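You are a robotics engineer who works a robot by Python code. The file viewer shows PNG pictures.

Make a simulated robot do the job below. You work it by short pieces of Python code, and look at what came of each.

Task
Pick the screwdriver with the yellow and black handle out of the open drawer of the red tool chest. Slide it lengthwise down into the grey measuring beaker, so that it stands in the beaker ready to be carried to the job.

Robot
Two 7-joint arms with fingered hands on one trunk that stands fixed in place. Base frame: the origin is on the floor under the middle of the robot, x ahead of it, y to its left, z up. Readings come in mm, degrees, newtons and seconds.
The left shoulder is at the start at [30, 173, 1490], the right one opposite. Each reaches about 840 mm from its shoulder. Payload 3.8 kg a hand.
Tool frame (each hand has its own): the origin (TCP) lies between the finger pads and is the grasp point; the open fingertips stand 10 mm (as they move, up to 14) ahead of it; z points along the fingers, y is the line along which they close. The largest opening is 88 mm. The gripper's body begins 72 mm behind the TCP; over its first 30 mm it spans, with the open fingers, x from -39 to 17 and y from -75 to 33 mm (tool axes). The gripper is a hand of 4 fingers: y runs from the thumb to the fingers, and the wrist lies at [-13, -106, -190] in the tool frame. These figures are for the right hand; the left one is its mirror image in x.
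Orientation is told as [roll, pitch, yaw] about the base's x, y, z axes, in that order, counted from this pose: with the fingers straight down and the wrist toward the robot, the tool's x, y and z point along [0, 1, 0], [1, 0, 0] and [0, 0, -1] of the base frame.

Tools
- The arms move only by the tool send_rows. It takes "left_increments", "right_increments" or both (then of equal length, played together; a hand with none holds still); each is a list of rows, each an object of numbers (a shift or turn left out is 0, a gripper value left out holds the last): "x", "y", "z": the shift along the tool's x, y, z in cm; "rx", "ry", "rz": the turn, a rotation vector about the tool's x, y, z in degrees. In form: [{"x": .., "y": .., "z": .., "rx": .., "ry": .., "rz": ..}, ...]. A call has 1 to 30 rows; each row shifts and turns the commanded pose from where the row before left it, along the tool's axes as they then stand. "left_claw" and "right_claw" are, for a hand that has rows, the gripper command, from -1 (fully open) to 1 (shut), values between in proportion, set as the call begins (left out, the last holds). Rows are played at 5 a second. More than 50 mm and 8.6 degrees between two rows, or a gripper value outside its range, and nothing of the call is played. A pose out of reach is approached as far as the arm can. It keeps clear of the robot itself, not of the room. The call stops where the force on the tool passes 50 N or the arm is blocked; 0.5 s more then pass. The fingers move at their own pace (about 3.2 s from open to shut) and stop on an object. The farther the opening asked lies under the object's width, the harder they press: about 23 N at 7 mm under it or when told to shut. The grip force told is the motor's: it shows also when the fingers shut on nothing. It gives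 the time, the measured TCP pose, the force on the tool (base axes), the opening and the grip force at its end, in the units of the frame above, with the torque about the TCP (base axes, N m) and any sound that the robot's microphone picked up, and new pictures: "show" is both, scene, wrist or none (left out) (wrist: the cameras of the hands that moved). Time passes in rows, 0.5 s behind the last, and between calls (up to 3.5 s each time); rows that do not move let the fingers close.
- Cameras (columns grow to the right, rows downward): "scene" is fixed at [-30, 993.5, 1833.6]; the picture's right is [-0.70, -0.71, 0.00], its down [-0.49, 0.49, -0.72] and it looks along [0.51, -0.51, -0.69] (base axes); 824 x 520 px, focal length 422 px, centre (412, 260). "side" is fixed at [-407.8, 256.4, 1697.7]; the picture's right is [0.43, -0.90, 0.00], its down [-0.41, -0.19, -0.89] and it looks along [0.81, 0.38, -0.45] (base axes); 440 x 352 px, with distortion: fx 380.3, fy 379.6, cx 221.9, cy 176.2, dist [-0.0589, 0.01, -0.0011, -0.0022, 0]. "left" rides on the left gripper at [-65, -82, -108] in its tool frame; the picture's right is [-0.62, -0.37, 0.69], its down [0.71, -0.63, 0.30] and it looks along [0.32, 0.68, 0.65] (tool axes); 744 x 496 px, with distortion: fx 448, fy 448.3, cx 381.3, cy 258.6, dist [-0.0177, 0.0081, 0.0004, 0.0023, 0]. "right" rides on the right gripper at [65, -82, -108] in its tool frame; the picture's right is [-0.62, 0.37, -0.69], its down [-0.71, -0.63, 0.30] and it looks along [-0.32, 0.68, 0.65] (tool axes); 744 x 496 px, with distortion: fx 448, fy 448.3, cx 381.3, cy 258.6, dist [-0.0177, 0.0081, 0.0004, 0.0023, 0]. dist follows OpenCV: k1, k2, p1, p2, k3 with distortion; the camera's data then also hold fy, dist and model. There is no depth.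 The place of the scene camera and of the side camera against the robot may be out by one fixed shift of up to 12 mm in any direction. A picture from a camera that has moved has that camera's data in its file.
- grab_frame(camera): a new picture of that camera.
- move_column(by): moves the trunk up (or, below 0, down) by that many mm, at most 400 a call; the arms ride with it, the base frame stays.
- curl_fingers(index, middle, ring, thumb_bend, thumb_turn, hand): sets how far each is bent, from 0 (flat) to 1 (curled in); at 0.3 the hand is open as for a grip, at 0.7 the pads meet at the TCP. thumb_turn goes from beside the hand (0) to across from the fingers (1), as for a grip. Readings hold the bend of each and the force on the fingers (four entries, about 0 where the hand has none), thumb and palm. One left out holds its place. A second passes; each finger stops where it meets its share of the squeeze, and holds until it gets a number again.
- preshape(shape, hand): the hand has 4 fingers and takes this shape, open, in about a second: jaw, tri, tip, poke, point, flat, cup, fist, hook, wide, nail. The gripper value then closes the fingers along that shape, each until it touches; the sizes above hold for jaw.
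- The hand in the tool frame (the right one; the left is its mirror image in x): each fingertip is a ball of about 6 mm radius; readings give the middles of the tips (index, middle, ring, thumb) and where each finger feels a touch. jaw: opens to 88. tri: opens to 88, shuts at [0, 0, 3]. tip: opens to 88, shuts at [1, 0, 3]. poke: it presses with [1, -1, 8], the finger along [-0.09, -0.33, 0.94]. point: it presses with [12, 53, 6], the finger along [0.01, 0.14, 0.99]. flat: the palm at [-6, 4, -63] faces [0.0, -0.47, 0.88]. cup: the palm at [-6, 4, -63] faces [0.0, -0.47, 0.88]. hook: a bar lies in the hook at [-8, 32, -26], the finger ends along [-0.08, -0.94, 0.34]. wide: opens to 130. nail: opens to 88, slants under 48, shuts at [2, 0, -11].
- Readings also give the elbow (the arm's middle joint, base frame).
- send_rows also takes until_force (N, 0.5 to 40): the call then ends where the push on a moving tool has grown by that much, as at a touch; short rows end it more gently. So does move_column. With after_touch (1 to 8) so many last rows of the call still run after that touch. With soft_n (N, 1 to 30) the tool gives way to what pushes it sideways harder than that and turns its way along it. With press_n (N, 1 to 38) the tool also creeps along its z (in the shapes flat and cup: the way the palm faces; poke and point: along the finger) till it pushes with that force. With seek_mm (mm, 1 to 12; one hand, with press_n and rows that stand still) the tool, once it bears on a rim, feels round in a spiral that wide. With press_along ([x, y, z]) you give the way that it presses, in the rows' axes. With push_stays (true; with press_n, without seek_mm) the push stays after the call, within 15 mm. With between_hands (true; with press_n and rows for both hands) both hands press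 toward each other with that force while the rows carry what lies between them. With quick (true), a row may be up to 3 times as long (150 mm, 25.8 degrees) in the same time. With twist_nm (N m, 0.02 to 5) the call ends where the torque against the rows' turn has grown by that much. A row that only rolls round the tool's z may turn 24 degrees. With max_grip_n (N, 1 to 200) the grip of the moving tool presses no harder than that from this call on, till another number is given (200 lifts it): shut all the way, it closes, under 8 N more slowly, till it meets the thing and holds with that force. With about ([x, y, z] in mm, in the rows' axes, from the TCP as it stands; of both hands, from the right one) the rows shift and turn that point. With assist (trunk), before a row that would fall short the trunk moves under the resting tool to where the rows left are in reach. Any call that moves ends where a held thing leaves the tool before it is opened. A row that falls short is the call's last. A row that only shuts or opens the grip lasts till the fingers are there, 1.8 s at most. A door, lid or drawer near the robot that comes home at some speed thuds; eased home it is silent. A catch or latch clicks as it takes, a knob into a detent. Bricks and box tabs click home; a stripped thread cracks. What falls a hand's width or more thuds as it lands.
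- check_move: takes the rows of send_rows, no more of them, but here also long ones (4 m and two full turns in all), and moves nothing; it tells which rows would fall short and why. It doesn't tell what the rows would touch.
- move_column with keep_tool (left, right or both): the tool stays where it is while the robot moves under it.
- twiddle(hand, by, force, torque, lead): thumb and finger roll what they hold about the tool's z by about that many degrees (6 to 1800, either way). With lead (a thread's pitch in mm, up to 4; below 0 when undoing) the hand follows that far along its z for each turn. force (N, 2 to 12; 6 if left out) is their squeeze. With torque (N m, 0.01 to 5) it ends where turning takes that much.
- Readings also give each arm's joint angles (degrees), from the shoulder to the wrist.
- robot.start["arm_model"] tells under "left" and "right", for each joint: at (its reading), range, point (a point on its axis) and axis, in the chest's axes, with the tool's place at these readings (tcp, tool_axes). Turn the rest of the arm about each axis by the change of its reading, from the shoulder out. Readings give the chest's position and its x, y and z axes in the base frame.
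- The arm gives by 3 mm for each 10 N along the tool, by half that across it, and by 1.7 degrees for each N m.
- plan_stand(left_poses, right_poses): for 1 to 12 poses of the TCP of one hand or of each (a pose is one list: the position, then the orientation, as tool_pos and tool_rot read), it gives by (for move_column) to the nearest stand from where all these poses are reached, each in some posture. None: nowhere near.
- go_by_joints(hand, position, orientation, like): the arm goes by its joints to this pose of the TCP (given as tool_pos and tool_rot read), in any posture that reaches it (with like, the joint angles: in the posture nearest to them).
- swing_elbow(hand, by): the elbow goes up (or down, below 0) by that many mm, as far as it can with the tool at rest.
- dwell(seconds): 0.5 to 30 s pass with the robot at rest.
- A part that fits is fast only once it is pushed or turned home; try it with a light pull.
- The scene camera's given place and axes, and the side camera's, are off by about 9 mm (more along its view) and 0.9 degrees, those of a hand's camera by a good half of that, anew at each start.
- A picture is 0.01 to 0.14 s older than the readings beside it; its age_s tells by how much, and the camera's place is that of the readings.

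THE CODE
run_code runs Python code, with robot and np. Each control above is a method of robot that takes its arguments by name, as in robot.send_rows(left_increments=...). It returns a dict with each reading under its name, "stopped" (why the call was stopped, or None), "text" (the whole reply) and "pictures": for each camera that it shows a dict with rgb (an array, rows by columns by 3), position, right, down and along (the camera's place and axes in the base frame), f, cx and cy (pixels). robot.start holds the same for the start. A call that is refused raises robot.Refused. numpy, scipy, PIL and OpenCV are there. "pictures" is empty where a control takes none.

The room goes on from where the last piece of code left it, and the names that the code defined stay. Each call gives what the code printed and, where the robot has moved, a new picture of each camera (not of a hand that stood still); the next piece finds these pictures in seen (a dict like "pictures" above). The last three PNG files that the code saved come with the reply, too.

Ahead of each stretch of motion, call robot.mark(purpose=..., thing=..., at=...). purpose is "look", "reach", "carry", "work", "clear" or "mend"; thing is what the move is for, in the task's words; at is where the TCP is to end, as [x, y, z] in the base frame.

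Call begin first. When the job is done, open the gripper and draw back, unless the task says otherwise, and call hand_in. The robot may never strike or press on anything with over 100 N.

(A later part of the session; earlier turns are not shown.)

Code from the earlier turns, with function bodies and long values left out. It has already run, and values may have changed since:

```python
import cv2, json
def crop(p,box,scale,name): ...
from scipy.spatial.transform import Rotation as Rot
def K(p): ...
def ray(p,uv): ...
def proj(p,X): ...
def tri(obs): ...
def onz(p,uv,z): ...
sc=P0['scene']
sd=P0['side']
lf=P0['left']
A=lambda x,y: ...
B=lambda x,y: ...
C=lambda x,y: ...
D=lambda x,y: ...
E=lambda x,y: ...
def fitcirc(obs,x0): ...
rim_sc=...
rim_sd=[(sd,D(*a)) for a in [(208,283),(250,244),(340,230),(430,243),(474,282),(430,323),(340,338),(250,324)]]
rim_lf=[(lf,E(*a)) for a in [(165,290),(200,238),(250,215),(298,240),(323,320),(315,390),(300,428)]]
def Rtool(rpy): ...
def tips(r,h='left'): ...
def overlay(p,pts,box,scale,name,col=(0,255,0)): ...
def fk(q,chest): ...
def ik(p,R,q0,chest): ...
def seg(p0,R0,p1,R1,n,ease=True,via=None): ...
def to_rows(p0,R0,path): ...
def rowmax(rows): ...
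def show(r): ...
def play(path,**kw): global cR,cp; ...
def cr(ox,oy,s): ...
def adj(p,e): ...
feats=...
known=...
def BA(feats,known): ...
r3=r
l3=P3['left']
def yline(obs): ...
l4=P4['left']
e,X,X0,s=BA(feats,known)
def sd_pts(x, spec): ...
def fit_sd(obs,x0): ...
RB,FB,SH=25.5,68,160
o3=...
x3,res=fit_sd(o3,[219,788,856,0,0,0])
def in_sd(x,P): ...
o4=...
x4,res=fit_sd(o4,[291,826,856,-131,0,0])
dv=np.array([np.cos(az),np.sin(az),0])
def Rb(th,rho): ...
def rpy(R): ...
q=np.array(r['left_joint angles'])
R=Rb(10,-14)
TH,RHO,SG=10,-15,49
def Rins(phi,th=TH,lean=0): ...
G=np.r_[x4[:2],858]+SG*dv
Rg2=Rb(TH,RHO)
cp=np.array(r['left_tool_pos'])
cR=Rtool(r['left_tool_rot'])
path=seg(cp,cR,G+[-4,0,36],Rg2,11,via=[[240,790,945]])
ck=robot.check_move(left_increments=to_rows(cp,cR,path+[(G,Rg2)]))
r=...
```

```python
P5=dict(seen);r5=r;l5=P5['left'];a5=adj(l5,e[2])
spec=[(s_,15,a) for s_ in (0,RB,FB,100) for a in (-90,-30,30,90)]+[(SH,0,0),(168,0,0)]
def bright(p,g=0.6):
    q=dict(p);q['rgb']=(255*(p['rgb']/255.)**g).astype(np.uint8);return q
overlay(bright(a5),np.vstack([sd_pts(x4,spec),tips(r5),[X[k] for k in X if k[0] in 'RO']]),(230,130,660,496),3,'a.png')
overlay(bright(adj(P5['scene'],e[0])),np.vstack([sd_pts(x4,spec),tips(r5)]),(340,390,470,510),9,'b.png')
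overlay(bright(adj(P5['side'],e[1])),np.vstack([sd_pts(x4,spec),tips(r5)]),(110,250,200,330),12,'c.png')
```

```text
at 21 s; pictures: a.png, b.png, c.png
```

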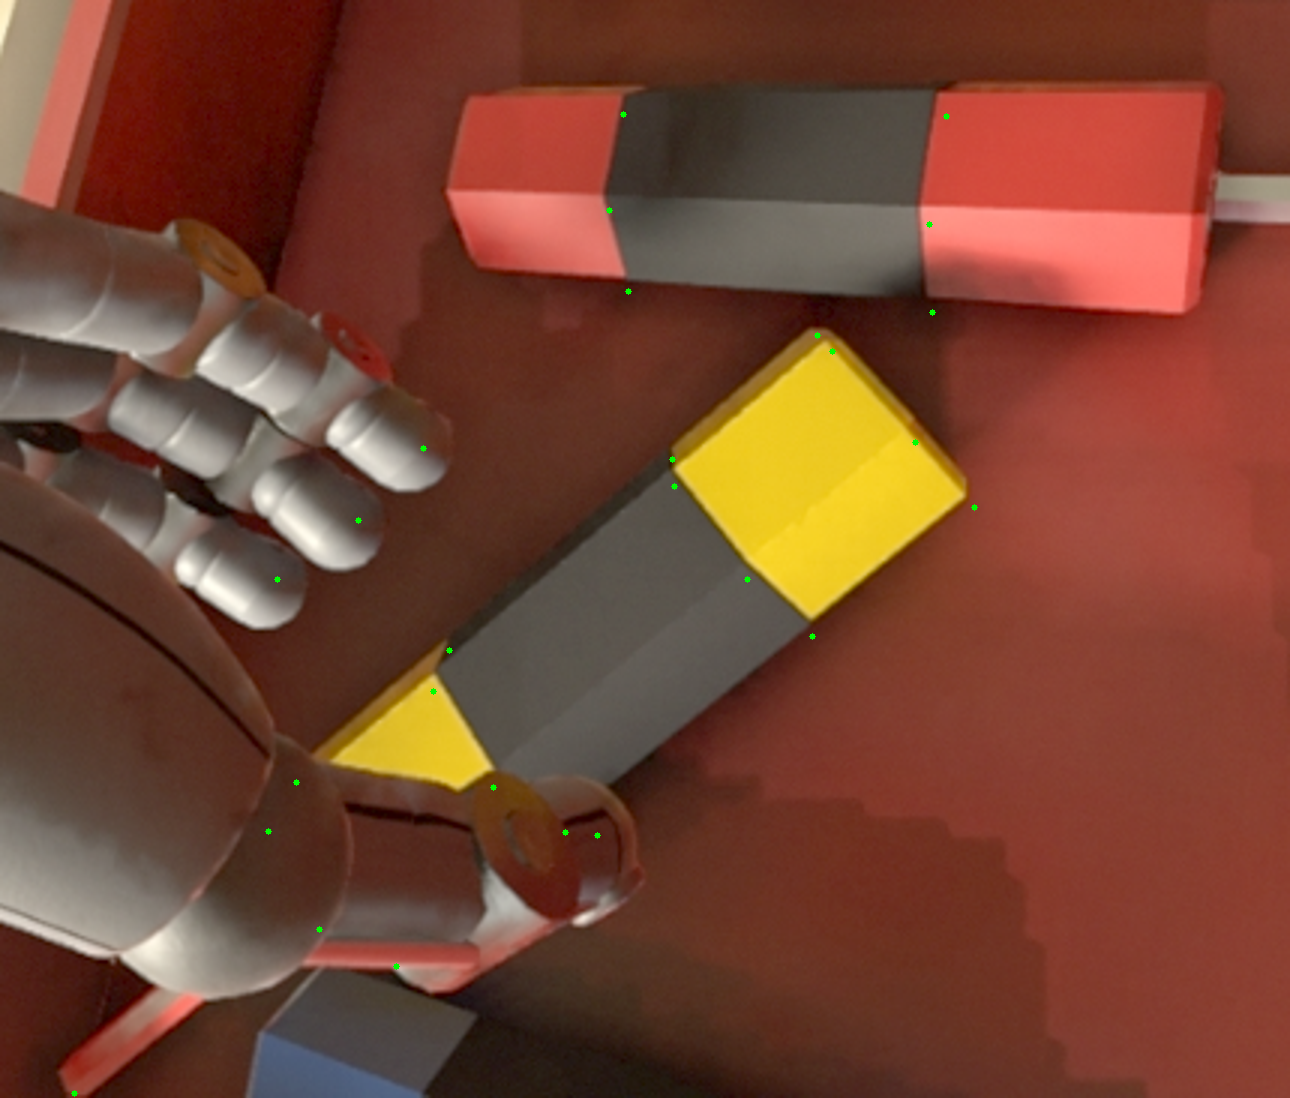

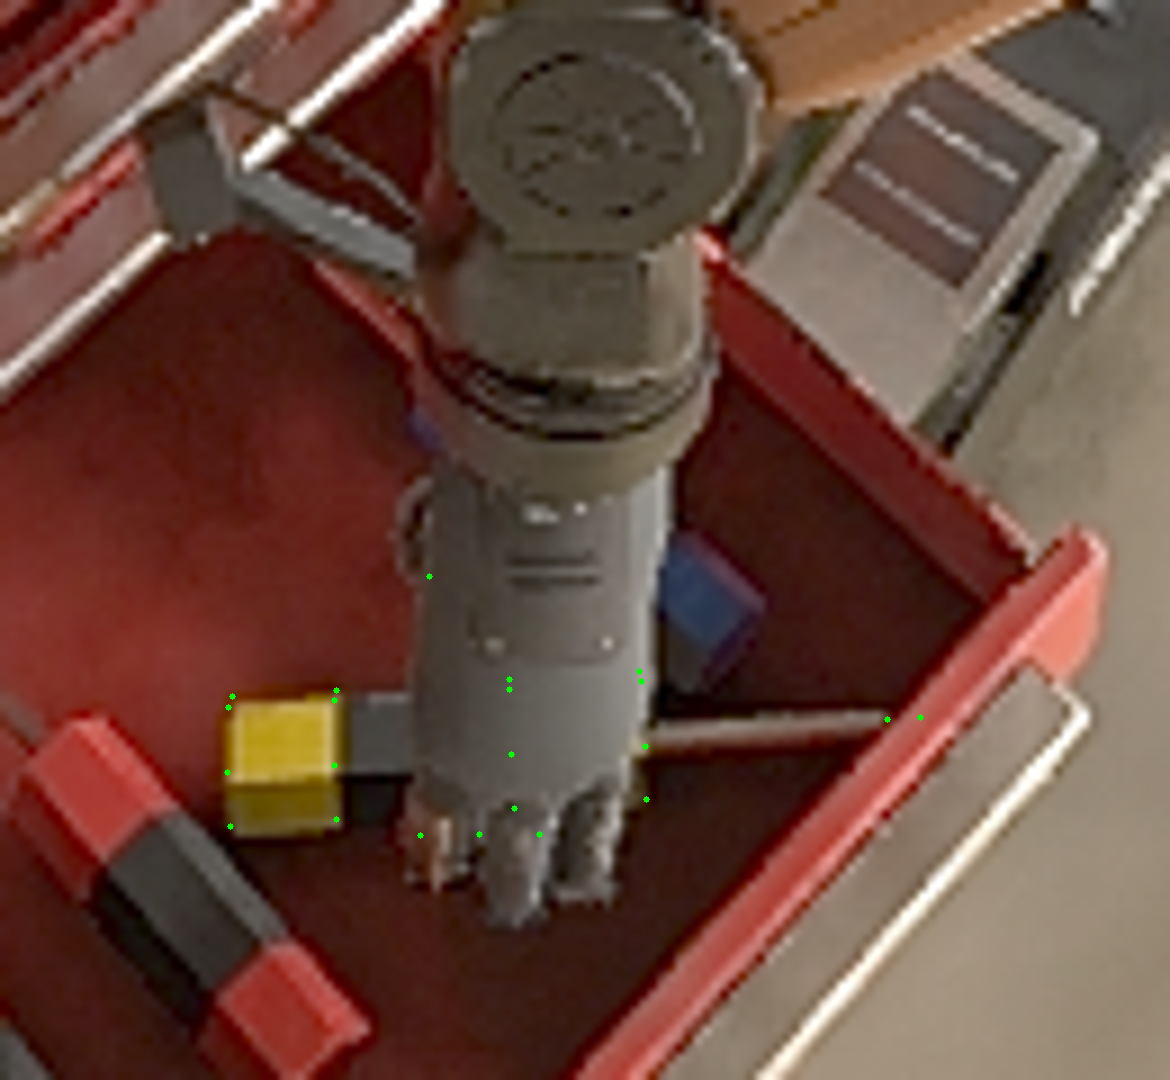

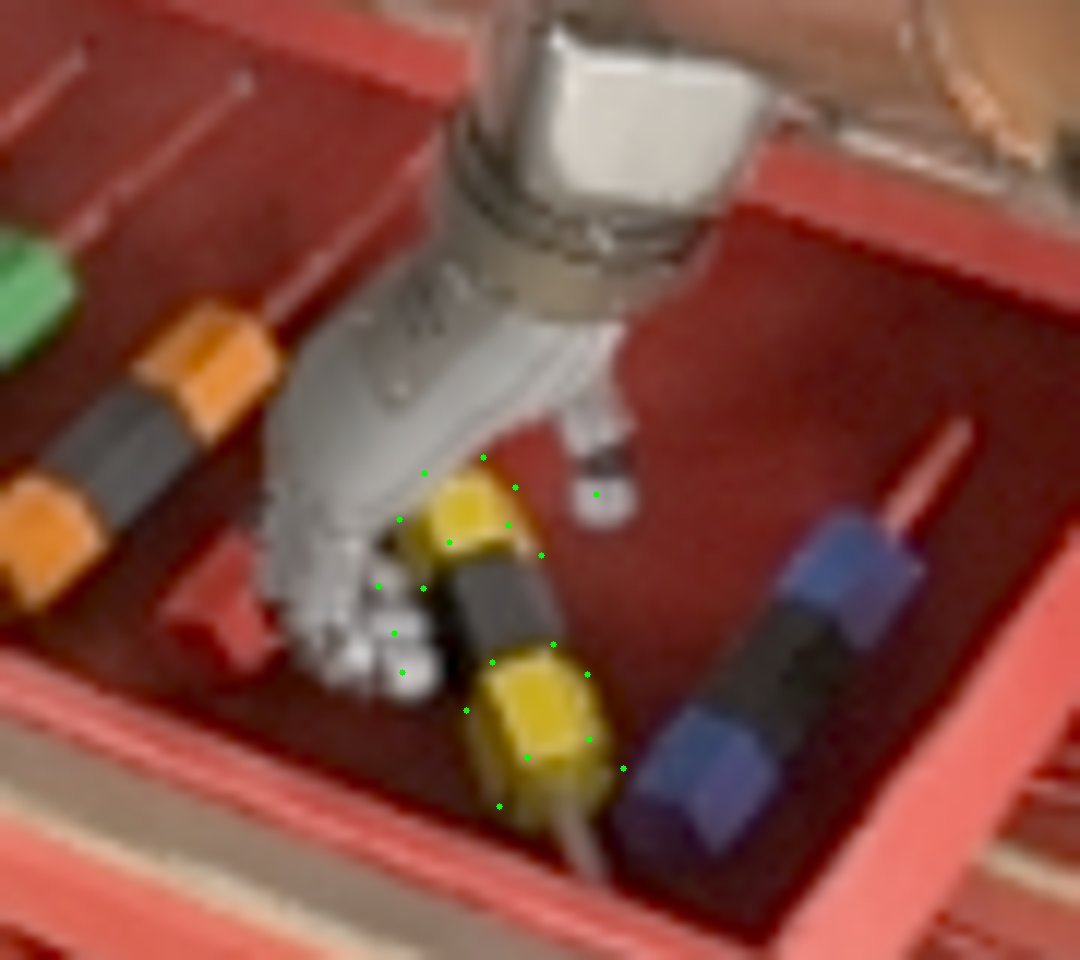

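```python
L5=cr(230,130,3)
for k,uv in {'R_rb+':(624,93),'R_rb-':(604,196),'R_rbs':(627,277),'R_fb+':(936,92),'R_fb-':(920,206),'R_fbs':(926,298),'N_rb+':(674,468),'N_rb-':(748,563),'N_fb+':(435,673)}.items(): feats[k].append(('l',l5,L5(*uv)))
D5=cr(110,250,12);t5=tips(r5)
known+= [('d',P5['side'],D5(603,497),t5[3],.7),('d',P5['side'],D5(412,670),t5[2],.7)]
e,X,X0,s=BA(feats,known);print(e.round(2),np.sqrt(np.mean(s.fun**2)))
a5=adj(l5,e[2]);a4=adj(l4,e[2]);a3=adj(l3,e[2]);a_sc,a_sd=adj(sc,e[0]),adj(sd,e[1])
o5=[(a5,L5(*uv),sp,1) for uv,sp in [((674,468),(RB,15,-30)),((748,563),(RB,15,30)),((811,620),(RB,15,90)),((435,673),(FB,15,-30)),((447,640),(FB,15,-90)),((70,1088),(SH,0,0))]]
o4=[(a4 if w==1 else a_sc,uv,sp,w*.5) for _,uv,sp,w in o4]
x5,res=fit_sd(o5+o4,x4);print(x5.round(1),res.round(1))
x3,_=fit_sd([(a3,)+o[1:] for o in o3],x3);print(in_sd(x3,tips(r3)))
G=sd_pts(x5,[(SG,0,0)])[0];print(G)
```

```text
[[ 5.5   4.23 -0.9   0.42 -0.3   0.58]
 [ 1.   -2.39  8.92 -0.11  0.47  0.12]
 [ 1.23  1.39 -5.59 -0.14  0.32  0.57]] 0.5156135453796419
[ 289.6  827.3  857.4 -131.1   -0.2   -0.5] [-0.   0.4 -0.1 -0.7  0.3 -0.3 -0.7  1.   0.6 -0.7 -0.2 -0.3  0.3 -0.2  0.1 -0.1 -0.1  0.  -0.1  0.8  0.1 -0.1  0.1  0.   0.1  0.1  0.5 -0.2  0.1  0.5  0.2
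  0.   0.1 -0.   0.2 -0.3  0.3  0.1]
[[  31.2   17.4    5.4   18.2   72.7]
 [  19.7   18.5   -2.6   18.7   98. ]
 [   6.8   17.7   -8.2   19.5  114.9]
 [  27.2  -14.9   -4.7   15.6 -107.4]]
[257.39944042 790.41274187 857.15584014]
at 21 s; pictures: none, as the robot has not moved
```

```python
cp=np.array(r['left_tool_pos']);cR=Rtool(r['left_tool_rot'])
r=play(seg(cp,cR,[257.6,790.4,856.5],cR,9),until_force=3)
show(r);print(tips(r).round(1),r.get('left_touch'))
if r['left_tool_pos'][2]<861.5:
    r=robot.send_rows(left_increments=[{}]*4,left_claw=1,max_grip_n=14)
    show(r);print(r.get('left_touch'),r.get('left_mean force'));print(in_sd(x5,tips(r)))
```

```text
rowmax (np.float64(5.415969828524053), np.float64(2.9078713372924836e-15))
stopped stopped in row 9 (left hand): the force on the tool changed by as much as was asked; the commanded pose now lies on the row's line, as far along as the tool got
time 23.6
left_tool_pos [258.5, 789.2, 860.8]
left_tool_rot [-9.9, 14.8, 138.6]
left_force [0.0, 0.7, 0.6]
left_ft_torque [0.0, -0.01, -0.02]
left_grip_width 43.0
left_gripper_force 0.1
left_bend [0.51, 0.51, 0.5, 0.52, 1.0]
left_finger forces [0.0, 0.2, 1.0, 0.0, 0.0, 0.0]
left_fingertips [[-4.4, 26.5, 3.0], [9.3, 27.8, 2.7], [23.2, 27.9, -0.2], [-0.4, -28.8, 3.4]]
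left_joint angles [71.2, 60.6, 14.0, 43.1, 129.6, -51.3, -78.8]
chest position [-0.7, 0.5, 1159.6]
[[242.9 809.4 851.9]
 [233.4 799.7 849.6]
 [223.9 789.2 850. ]
 [280.7 771.  865. ]] [None, None, [26.3, 27.8, 6.9], None]
stopped None
time 26.0
left_tool_pos [258.6, 789.4, 860.3]
left_tool_rot [-10.0, 14.9, 138.5]
left_force [-0.8, 0.5, 0.3]
left_ft_torque [-0.01, 0.01, -0.02]
left_grip_width 20.4
left_gripper_force 14.2
left_bend [0.62, 0.62, 0.63, 0.59, 1.0]
left_finger forces [7.0, 4.9, 1.5, 0.0, 13.4, 0.0]
left_fingertips [[-4.6, 14.8, 2.7], [9.1, 15.5, 2.7], [23.5, 15.2, -0.2], [-0.3, -19.6, 1.8]]
left_joint angles [71.3, 60.6, 14.1, 43.1, 129.6, -51.2, -78.9]
chest position [-0.7, 0.7, 1159.6]
[[-4.0, 12.2, 3.4], [8.8, 11.0, 2.4], [22.9, 10.5, -1.4], [-0.1, -14.6, 3.4]] [-0.39, -0.03, 0.13]
[[  43.9  -12.2   -2.6   12.5 -102. ]
 [  57.4  -12.3   -5.    13.3 -112.2]
 [  72.1  -12.2   -4.5   13.  -110.4]
 [  48.5   20.9    6.7   21.9   72.2]]
at 26 s; pictures: scene, left, side
```

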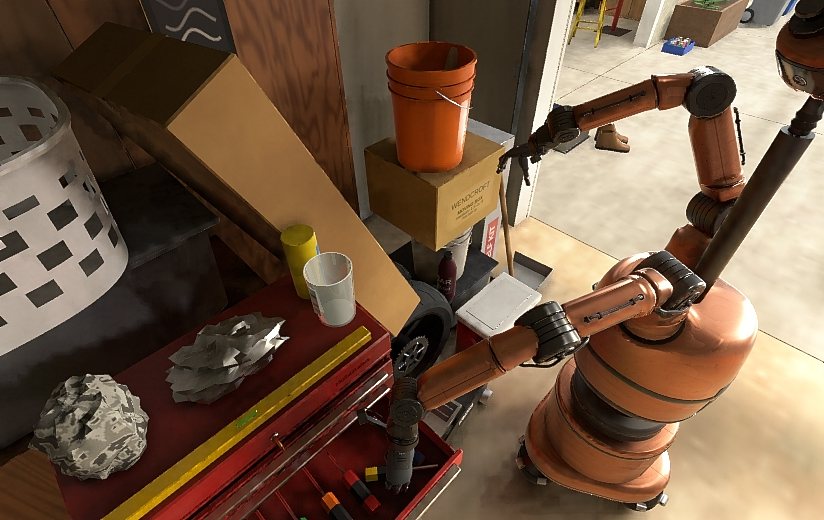

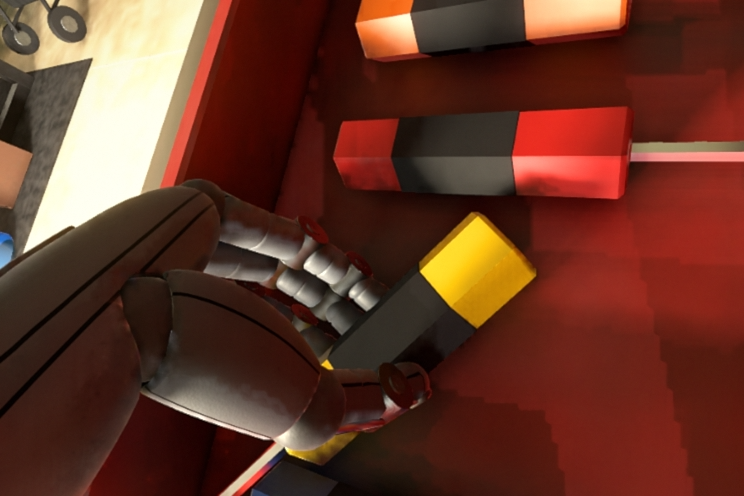

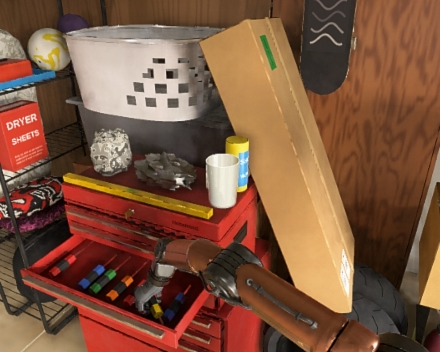

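```python
P6=dict(seen);r6=r;l6=P6['left'];a6=adj(l6,e[2])
overlay(bright(a6,.5),np.vstack([sd_pts(x5,spec),tips(r6)]),(210,190,570,496),4,'a.png')
```

```text
at 26 s; pictures: a.png
```

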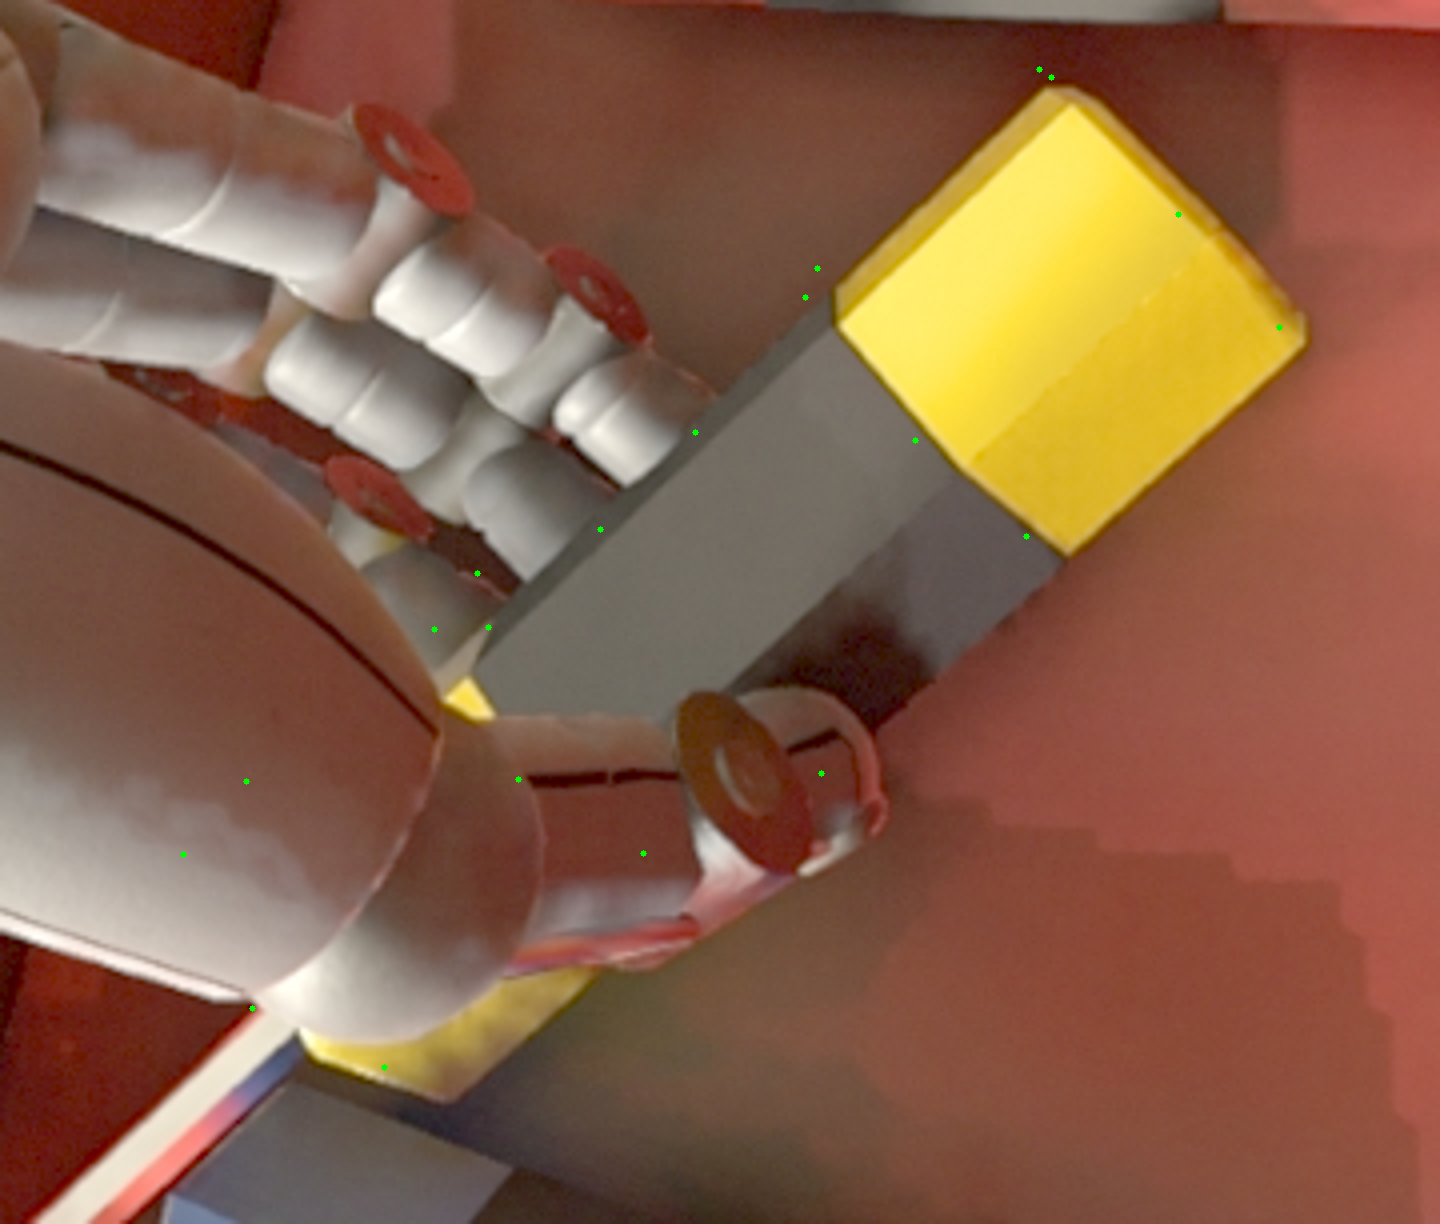

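```python
L6=cr(210,190,4)
o6=[(a6,L6(*uv),sp,1) for uv,sp in [((837,324),(RB,15,-30)),((966,470),(RB,15,30)),((1068,556),(RB,15,90)),((835,292),(RB,15,-90)),((471,674),(FB,15,-30)),((492,620),(FB,15,-90)),((1212,238),(1,15,30)),((1070,102),(1,15,-30)),((1306,343),(1,15,90)),((447,1103),(99,15,90))]]
x6,res=fit_sd(o6,x5);print(x6.round(1),res.round(1))
print(in_sd(x6,tips(r6)))
print(in_sd(x6,np.array(r6['left_tool_pos'])+np.array(r6['left_touch'])@Rtool(r6['left_tool_rot']).T))
print(sd_pts(x6,[(168,0,0)]))
```

```text
[ 291.5  826.9  856.9 -128.7   -0.1   -5.2] [ 0.5  0.4 -0.6 -0.3  0.1 -0.8 -0.  -1.2 -0.3  1.1  1.8 -2.5 -0.3  0.9  0.3  0.5 -0.6 -0.2 -0.6  1.7]
[[  44.2  -15.6   -3.5   15.9 -102.8]
 [  57.7  -16.1   -6.    17.2 -110.6]
 [  72.4  -16.6   -5.7   17.5 -108.8]
 [  50.2   16.5    8.4   18.5   63. ]]
[[  44.8  -12.9   -3.4   13.3 -104.7]
 [  57.7  -11.9   -4.2   12.6 -109.3]
 [  72.2  -12.6   -2.8   12.9 -102.7]
 [  49.9   12.3    5.2   13.4   67.3]]
[[186.51384837 695.82242781 856.6466074 ]]
at 26 s; pictures: none, as the robot has not moved
```

```python
cp=np.array(r['left_tool_pos']);cR=Rtool(r['left_tool_rot'])
robot.mark(purpose='carry',thing='screwdriver with the yellow and black handle',at=[512,690,1250])
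r=play(seg(cp,cR,cp+[0,0,60],cR,8))
show(r);print(r.get('left_touch'))
```

```text
rowmax (np.float64(9.785156249999998), np.float64(5.835799606896087e-15))
stopped None
time 27.9
left_tool_pos [259.1, 790.0, 917.5]
left_tool_rot [-10.0, 14.9, 138.6]
left_force [-0.1, 0.2, -1.6]
left_ft_torque [-0.01, 0.02, -0.01]
left_grip_width 20.3
left_gripper_force 13.6
left_bend [0.62, 0.62, 0.63, 0.59, 1.0]
left_finger forces [7.0, 4.8, 1.3, 0.1, 12.9, 0.0]
left_fingertips [[-4.6, 14.8, 2.7], [9.1, 15.5, 2.7], [23.5, 15.2, -0.2], [-0.3, -19.6, 1.8]]
left_joint angles [71.7, 53.2, 16.0, 47.1, 130.3, -54.9, -80.1]
chest position [-0.6, 0.7, 1159.6]
[[-4.9, 12.1, 3.4], [8.0, 10.4, 2.2], [21.8, 10.3, -1.1], [0.0, -15.2, 3.2]]
at 28 s; pictures: scene, left, side
```

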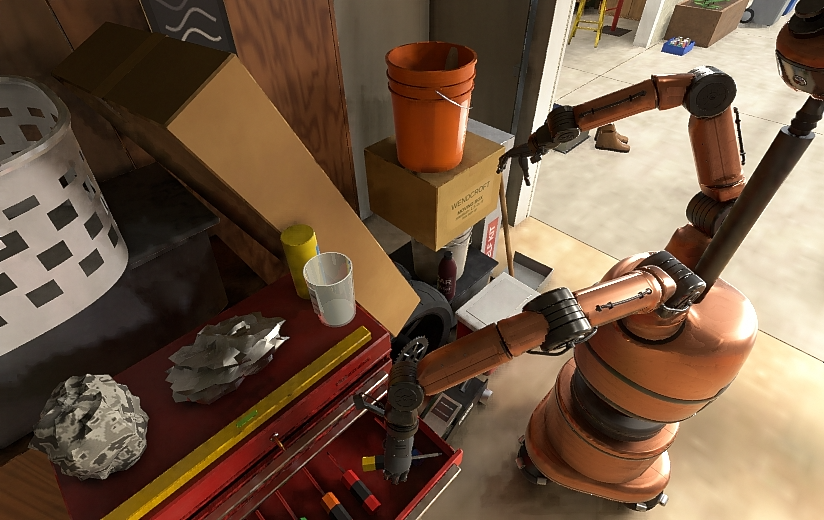

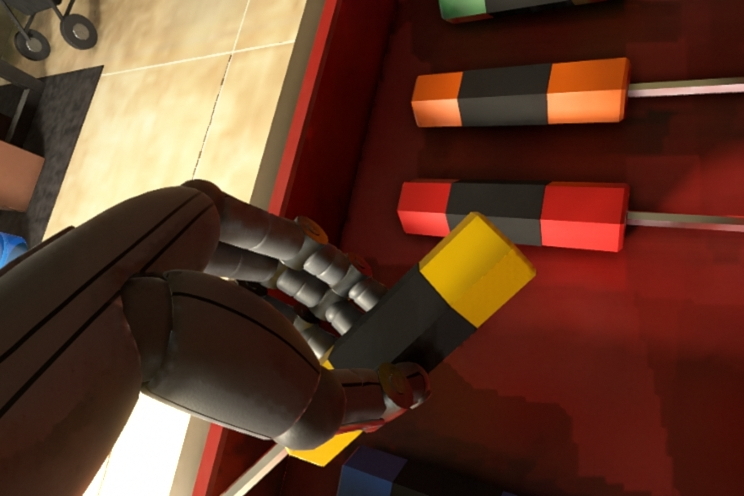

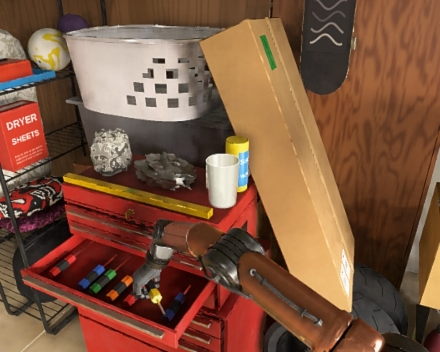

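```python
P7=dict(seen);r7=r
def ycent(p,box=(410,200,550,335)):
    hsv=cv2.cvtColor(p['rgb'],cv2.COLOR_RGB2HSV)[box[1]:box[3],box[0]:box[2]]
    m=(hsv[...,0]>17)&(hsv[...,0]<35)&(hsv[...,1]>110)&(hsv[...,2]>80)
    yy,xx=np.nonzero(m);return np.array([xx.mean()+box[0],yy.mean()+box[1],m.sum()])
print(ycent(l6),ycent(P7['left']))
R6=Rtool(r6['left_tool_rot']);p6=np.array(r6['left_tool_pos'])
butt_t,tip_t=(sd_pts(x6,[(0,0,0),(168,0,0)])-p6)@R6
d_t=(tip_t-butt_t)/168;print(butt_t,tip_t,d_t)
def Rins2(phi,lean=4,laz=175):
    R=Rins(phi);d=R@d_t
    want=np.array([-np.sin(np.radians(lean))*np.cos(np.radians(laz)),-np.sin(np.radians(lean))*np.sin(np.radians(laz)),-np.cos(np.radians(lean))])
    ax=np.cross(d,want);return Rot.from_rotvec(ax/np.linalg.norm(ax)*np.arcsin(np.linalg.norm(ax))).as_matrix()@R
Ri=Rins2(40,3)
cp=np.array(r['left_tool_pos']);cR=Rtool(r['left_tool_rot'])
path=seg(cp,cR,[503,690,1378],Ri,26,via=[[240,782,1200],[300,755,1410]])
qq=np.array(r['left_joint angles']);ch=np.array([0,0,1160.])
for i,(p,Q) in enumerate(path):
    qq,er=ik(p,Q,qq,ch)
    if i%2: print(p.round(),qq.round(),'cam',(p+Q@[-71,-94,-120]).round(),'tip',(p+Q@tip_t).round())
ck=robot.check_move(left_increments=to_rows(cp,cR,path+[(np.array([503,690,1250.]),Ri)]));print(ck['text'],rowmax(to_rows(cp,cR,path)))
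if 'every row' in ck['text'] and np.linalg.norm(ycent(l6)[:2]-ycent(P7['left'])[:2])<3:
    r=play(path);show(r);print(r.get('left_touch'))
```

```text
[ 474.8091716   270.13152232 7436.        ] [ 474.78983834  268.94212743 7361.        ]
[-48.62310936   1.07146894  11.88197515] [117.0318027   -6.8080684  -14.95760384] [ 0.98604114 -0.04690201 -0.1597594 ]
[257. 789. 949.] [ 73.  47.  16.  55. 130. -51. -77.] cam [ 327.  781. 1102.] tip [186. 695. 938.]
[256. 787. 996.] [ 74.  39.  16.  63. 129. -46. -73.] cam [ 317.  768. 1152.] tip [186. 694. 975.]
[ 256.  784. 1053.] [ 75.  30.  16.  71. 129. -41. -69.] cam [ 306.  751. 1211.] tip [ 189.  694. 1018.]
[ 261.  780. 1116.] [ 75.  22.  16.  77. 128. -36. -64.] cam [ 298.  730. 1273.] tip [ 198.  693. 1066.]
[ 271.  774. 1180.] [ 74.  14.  15.  81. 126. -32. -58.] cam [ 294.  706. 1332.] tip [ 214.  694. 1114.]
[ 287.  766. 1239.] [ 71.   9.  14.  84. 119. -28. -47.] cam [ 296.  680. 1383.] tip [ 238.  695. 1159.]
[ 310.  756. 1290.] [ 67.   6.  14.  85. 105. -27. -30.] cam [ 306.  652. 1422.] tip [ 270.  696. 1197.]
[ 340.  745. 1330.] [ 63.   5.  15.  86.  87. -30. -10.] cam [ 325.  625. 1447.] tip [ 310.  696. 1227.]
[ 375.  733. 1358.] [ 60.   7.  17.  86.  72. -36.   7.] cam [ 350.  600. 1458.] tip [ 355.  697. 1247.]
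[ 412.  720. 1374.] [ 56.  11.  20.  84.  60. -44.  18.] cam [ 381.  577. 1457.] tip [ 403.  696. 1259.]
[ 449.  708. 1381.] [ 52.  16.  21.  81.  51. -52.  25.] cam [ 413.  558. 1448.] tip [ 448.  694. 1263.]
[ 481.  697. 1381.] [ 48.  22.  21.  78.  45. -58.  28.] cam [ 442.  543. 1435.] tip [ 486.  693. 1263.]
[ 503.  690. 1378.] [ 45.  26.  21.  74.  42. -62.  30.] cam [ 463.  533. 1423.] tip [ 513.  691. 1260.]
every row is in reach
left fingertips at the last pose, as now bent (base frame): [[494.0, 702.0, 1257.0], [496.0, 704.0, 1244.0], [495.0, 704.0, 1229.0], [515.0, 676.0, 1253.0]] (np.float64(32.31940668324686), np.float64(4.660572443270394))
rowmax (np.float64(32.31940668324686), np.float64(4.660572443270394))
stopped None
time 33.6
left_tool_pos [501.4, 689.2, 1378.8]
left_tool_rot [-101.4, -0.3, 130.1]
left_force [-0.5, 0.0, 0.2]
left_ft_torque [-0.01, 0.06, 0.0]
left_grip_width 19.8
left_gripper_force 13.7
left_bend [0.62, 0.63, 0.63, 0.58, 1.0]
left_finger forces [6.8, 4.6, 1.9, 0.0, 13.4, 0.0]
left_fingertips [[-4.6, 14.8, 2.7], [8.6, 13.6, 3.0], [22.7, 14.8, 0.3], [0.3, -19.2, 2.2]]
left_joint angles [44.1, 25.6, 19.7, 74.4, 42.2, -61.9, 31.1]
chest position [-0.7, 0.7, 1159.6]
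[[-5.0, 12.6, 3.0], [9.4, 10.8, 2.3], [23.1, 8.9, -0.7], [0.5, -14.9, 2.4]]
at 34 s; pictures: scene, left, side
```

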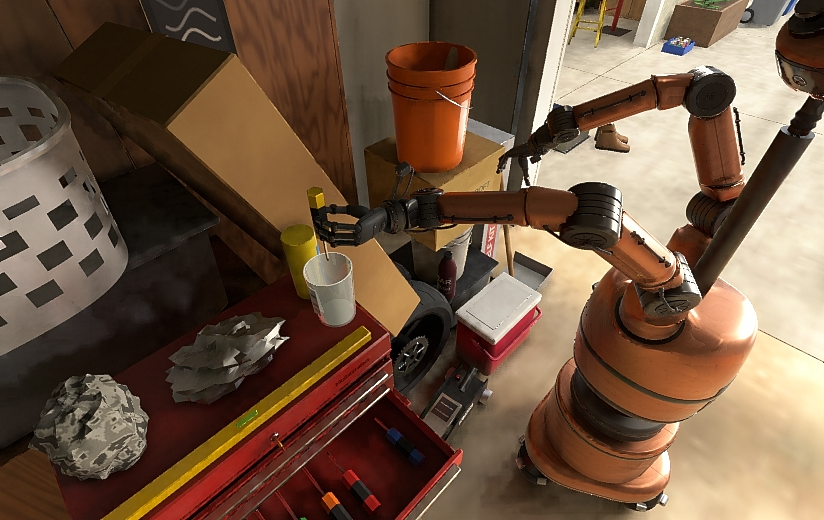

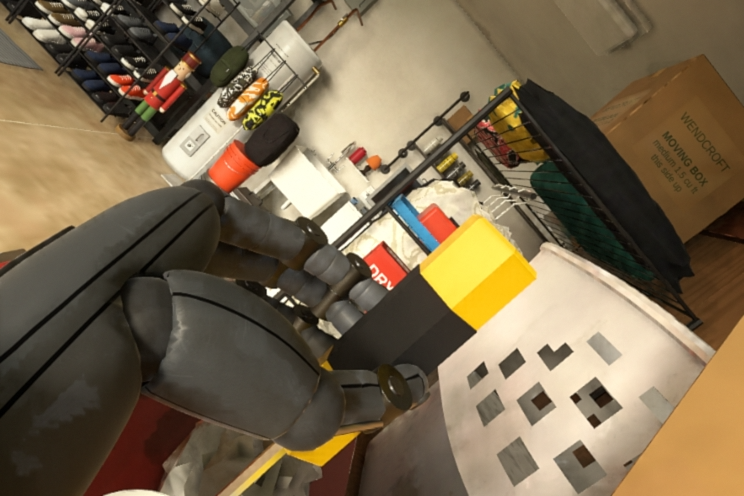

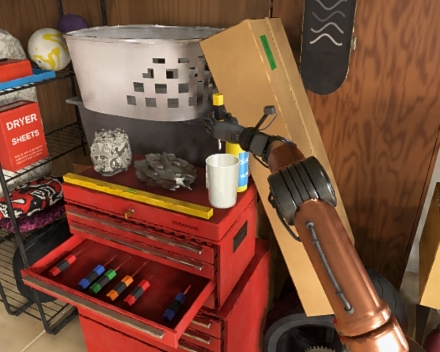

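```python
P8=dict(seen);r8=r;s8=adj(P8['scene'],e[0]);d8=adj(P8['side'],e[1]);a8=adj(P8['left'],e[2])
a0=adj(lf,e[2])
bk,res=fitcirc([(a_sc,u) for _,u in rim_sc]+[(a_sd,u) for _,u in rim_sd],[520,690,1230,48]);print(bk)
print(fitcirc([(a_sc,u) for _,u in rim_sc]+[(a_sd,u) for _,u in rim_sd]+[(a0,u) for _,u in rim_lf],[520,690,1230,48])[0])
print('bottom',tri([(a_sc,C(528,672)),(a_sd,D(342,612))]))
def circ(b,n=24): return np.array([[b[0]+b[3]*np.cos(a),b[1]+b[3]*np.sin(a),b[2]] for a in np.linspace(0,2*np.pi,n,endpoint=False)])
def held(r): 
    R=Rtool(r['left_tool_rot']);return np.array(r['left_tool_pos'])+np.array([butt_t+d_t*s_ for s_ in (0,100,160,168)])@R.T
print(held(r8).round(1))
pts=np.vstack([circ(bk),held(r8),tips(r8)])
overlay(bright(s8,.8),pts,(275,175,405,335),7,'a.png')
overlay(bright(d8,.8),pts,(190,85,280,215),9,'b.png')
overlay(a8,np.vstack([circ(bk,90),held(r8)]),(0,200,560,496),2.5,'c.png')
```

```text
[ 525.2  687.6 1229.8   48.5]
[ 527.3  688.7 1229.5   48.5]
bottom (array([ 523.9,  685.8, 1090.1]), [0.6, 0.6])
[[ 502.4  691.1 1428.8]
 [ 508.   690.4 1329. ]
 [ 511.4  690.  1269.1]
 [ 511.9  689.9 1261.1]]
at 34 s; pictures: a.png, b.png, c.png
```

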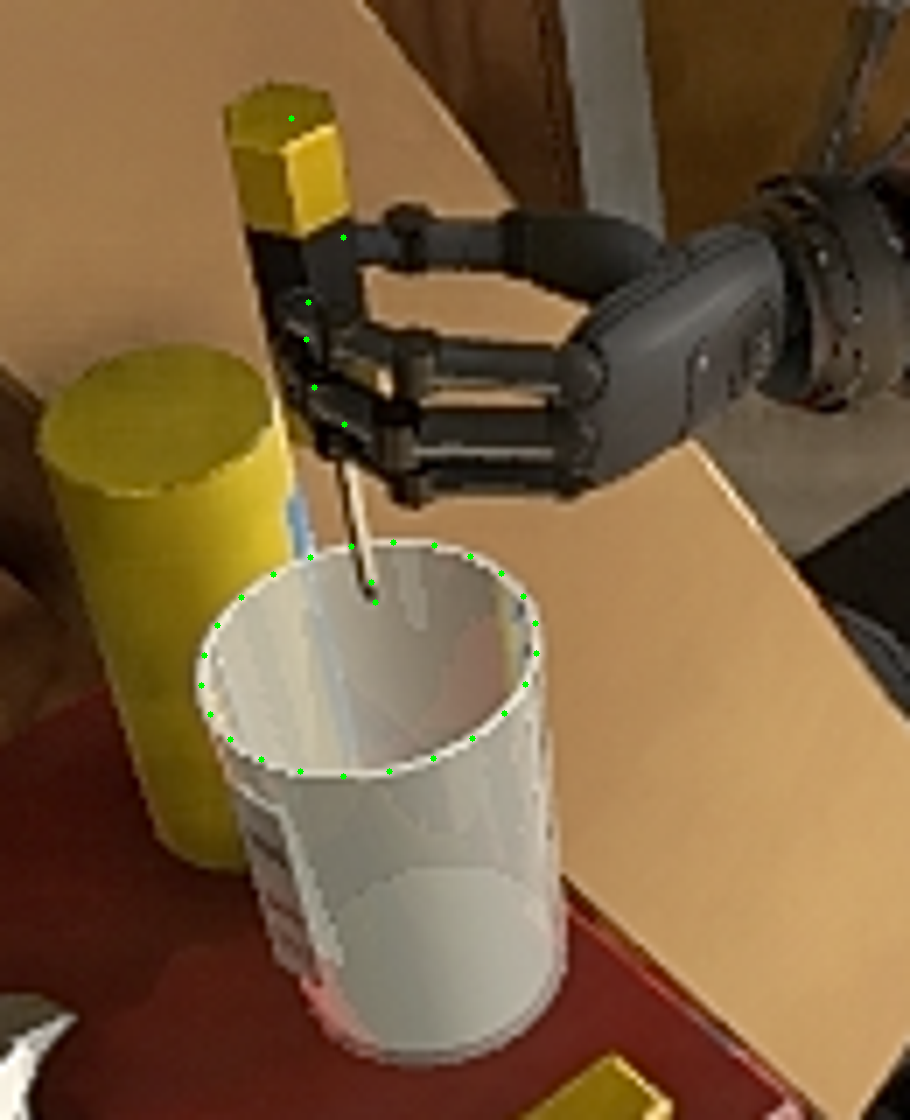

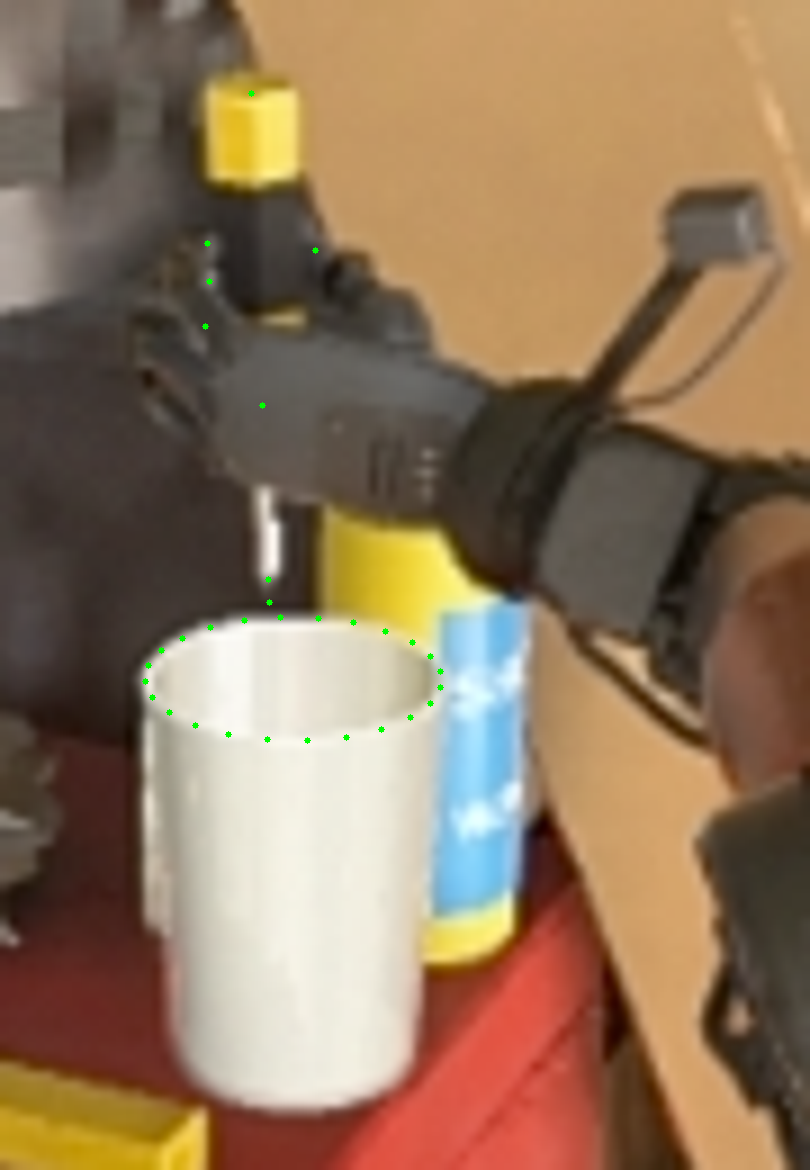

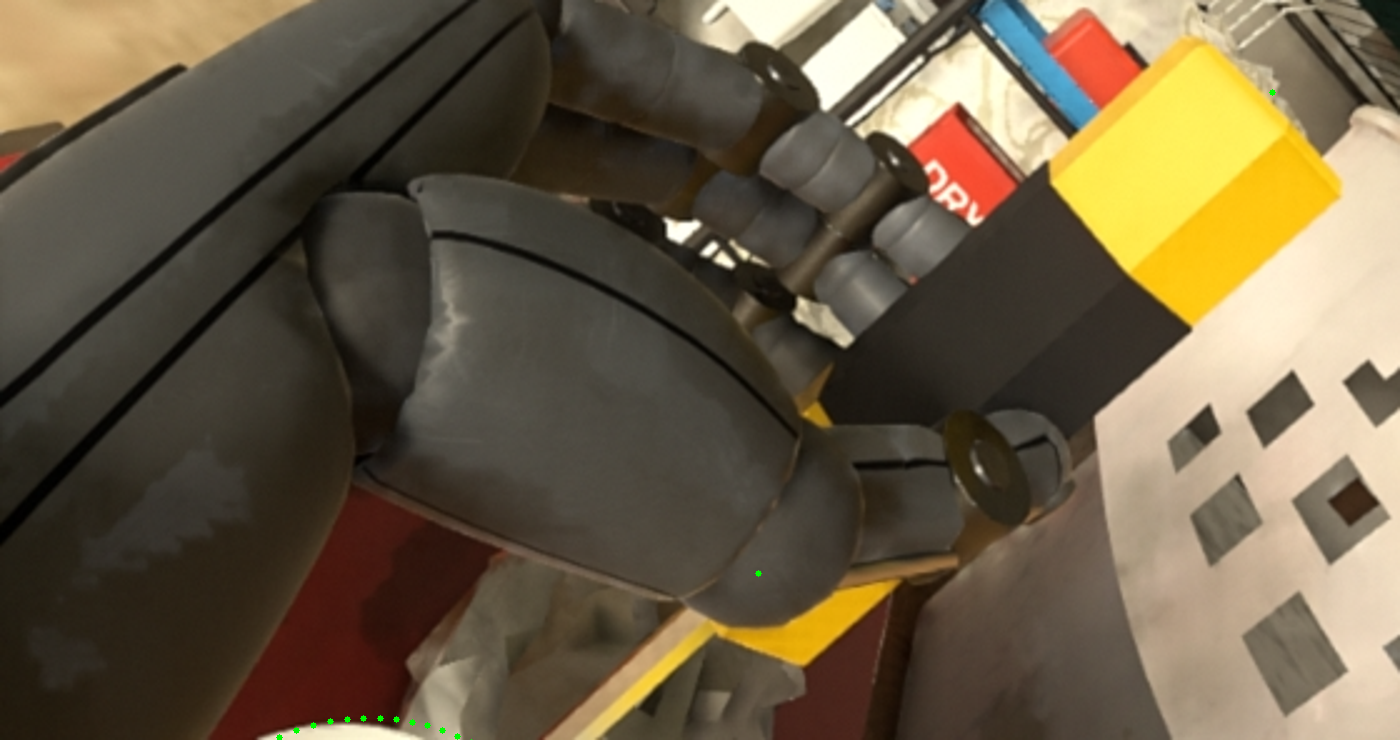

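```python
cp=np.array(r['left_tool_pos']);cR=Rtool(r['left_tool_rot'])
robot.mark(purpose='carry',thing='screwdriver with the yellow and black handle',at=[499,689,1251])
r=play(seg(cp,cR,[499.5,689,1274],cR,11))
show(r);print(r.get('left_touch'));print(held(r).round(1),tips(r).round(1))
```

```text
rowmax (np.float64(12.600139765658016), np.float64(1.2316571267352021e-14))
stopped None
time 36.2
left_tool_pos [499.0, 688.5, 1273.5]
left_tool_rot [-101.5, -0.3, 130.2]
left_force [-0.3, 0.4, -0.7]
left_ft_torque [0.01, -0.01, 0.01]
left_grip_width 19.8
left_gripper_force 14.4
left_bend [0.62, 0.63, 0.63, 0.58, 1.0]
left_finger forces [6.8, 4.4, 1.6, 0.0, 12.9, 0.1]
left_fingertips [[-4.6, 14.8, 2.7], [8.6, 13.6, 3.0], [22.7, 14.8, 0.3], [-1.0, -19.3, 1.8]]
left_joint angles [45.9, 32.1, 16.7, 82.9, 34.5, -70.1, 45.2]
chest position [-0.6, 0.7, 1159.6]
[[-4.7, 12.3, 2.6], [7.9, 10.1, 2.8], [23.8, 9.8, -1.1], [0.5, -15.1, 3.4]]
[[ 500.   690.4 1323.5]
 [ 505.7  689.8 1223.7]
 [ 509.2  689.4 1163.8]
 [ 509.6  689.4 1155.8]] [[ 490.8  700.9 1278.6]
 [ 493.8  701.9 1265.7]
 [ 493.1  703.  1251.4]
 [ 512.7  674.8 1274.7]]
at 36 s; pictures: scene, left, side
```

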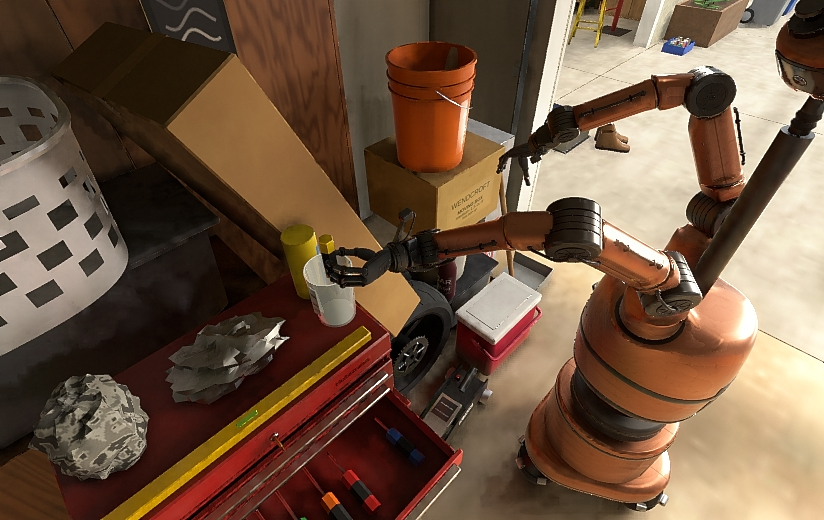

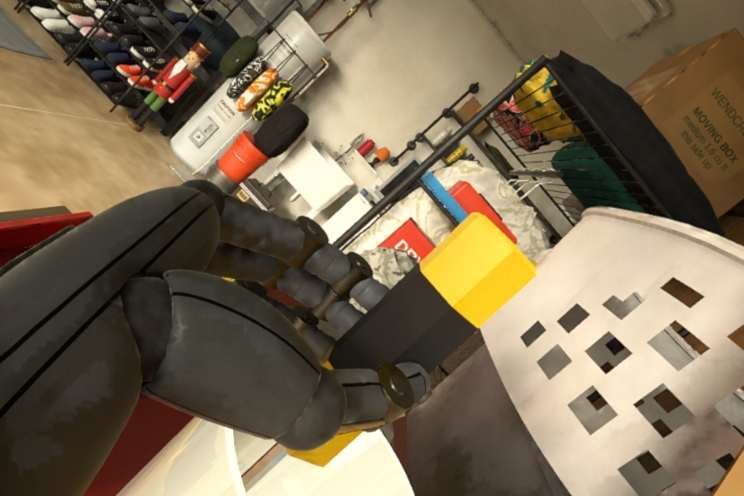

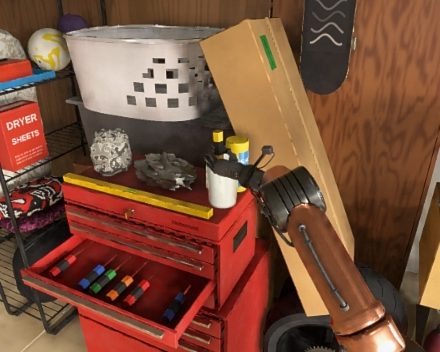

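```python
r=robot.curl_fingers(ring=0.3,hand='left')
show(r);print(r.get('left_touch'));t=tips(r);print(t.round(1),np.hypot(t[:,0]+2-bk[0],t[:,1]-bk[1]))
```

```text
stopped None
time 37.2
left_tool_pos [499.1, 688.5, 1273.6]
left_tool_rot [-101.5, -0.3, 130.2]
left_force [0.7, -0.2, -1.5]
left_ft_torque [0.04, 0.0, -0.01]
left_grip_width 19.3
left_gripper_force 13.2
left_bend [0.62, 0.62, 0.43, 0.58, 1.0]
left_finger forces [7.1, 5.6, 0.0, 0.0, 12.9, 0.1]
left_fingertips [[-4.6, 14.8, 2.7], [9.2, 14.8, 2.6], [23.1, 35.2, 2.6], [0.7, -19.1, 1.5]]
left_joint angles [45.9, 32.0, 16.7, 82.9, 34.5, -70.0, 45.1]
chest position [-0.5, 0.7, 1159.6]
[[-4.9, 11.7, 3.1], [9.1, 10.8, 1.6], None, [0.6, -15.2, 3.4]]
[[ 490.9  700.9 1278.7]
 [ 492.9  702.7 1265.2]
 [ 481.8  720.1 1251.7]
 [ 512.7  675.  1273.1]] [34.94500935 33.86994104 52.65146047 16.46647868]
at 37 s; pictures: scene, side
```

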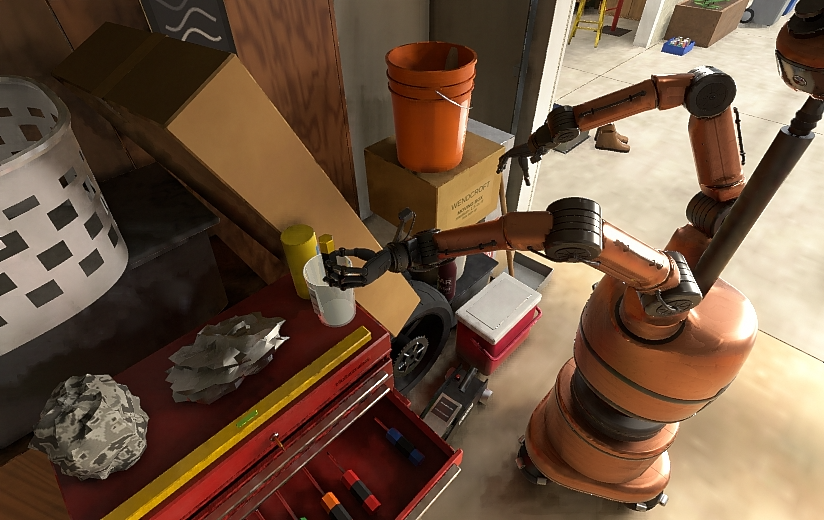

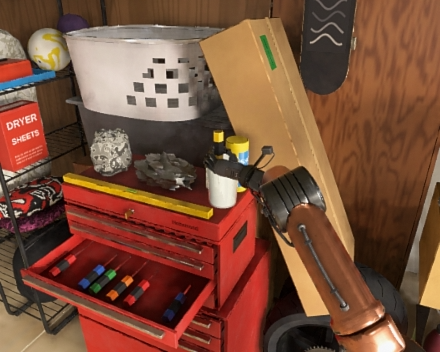

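```python
g=robot.grab_frame(camera='scene');print(g['text'][:900])
gs=g['pictures']['scene'];gd=robot.grab_frame(camera='side')['pictures']['side']
pts=np.vstack([circ(bk),held(r),tips(g) if 'left_fingertips' in g else tips(r)])
overlay(bright(adj(gs,e[0]),.7),pts,(290,220,410,335),8,'a.png')
overlay(bright(adj(gd,e[1]),.7),pts,(190,120,280,215),10,'b.png')
```

```text
taken
at 37 s; pictures: a.png, b.png
```

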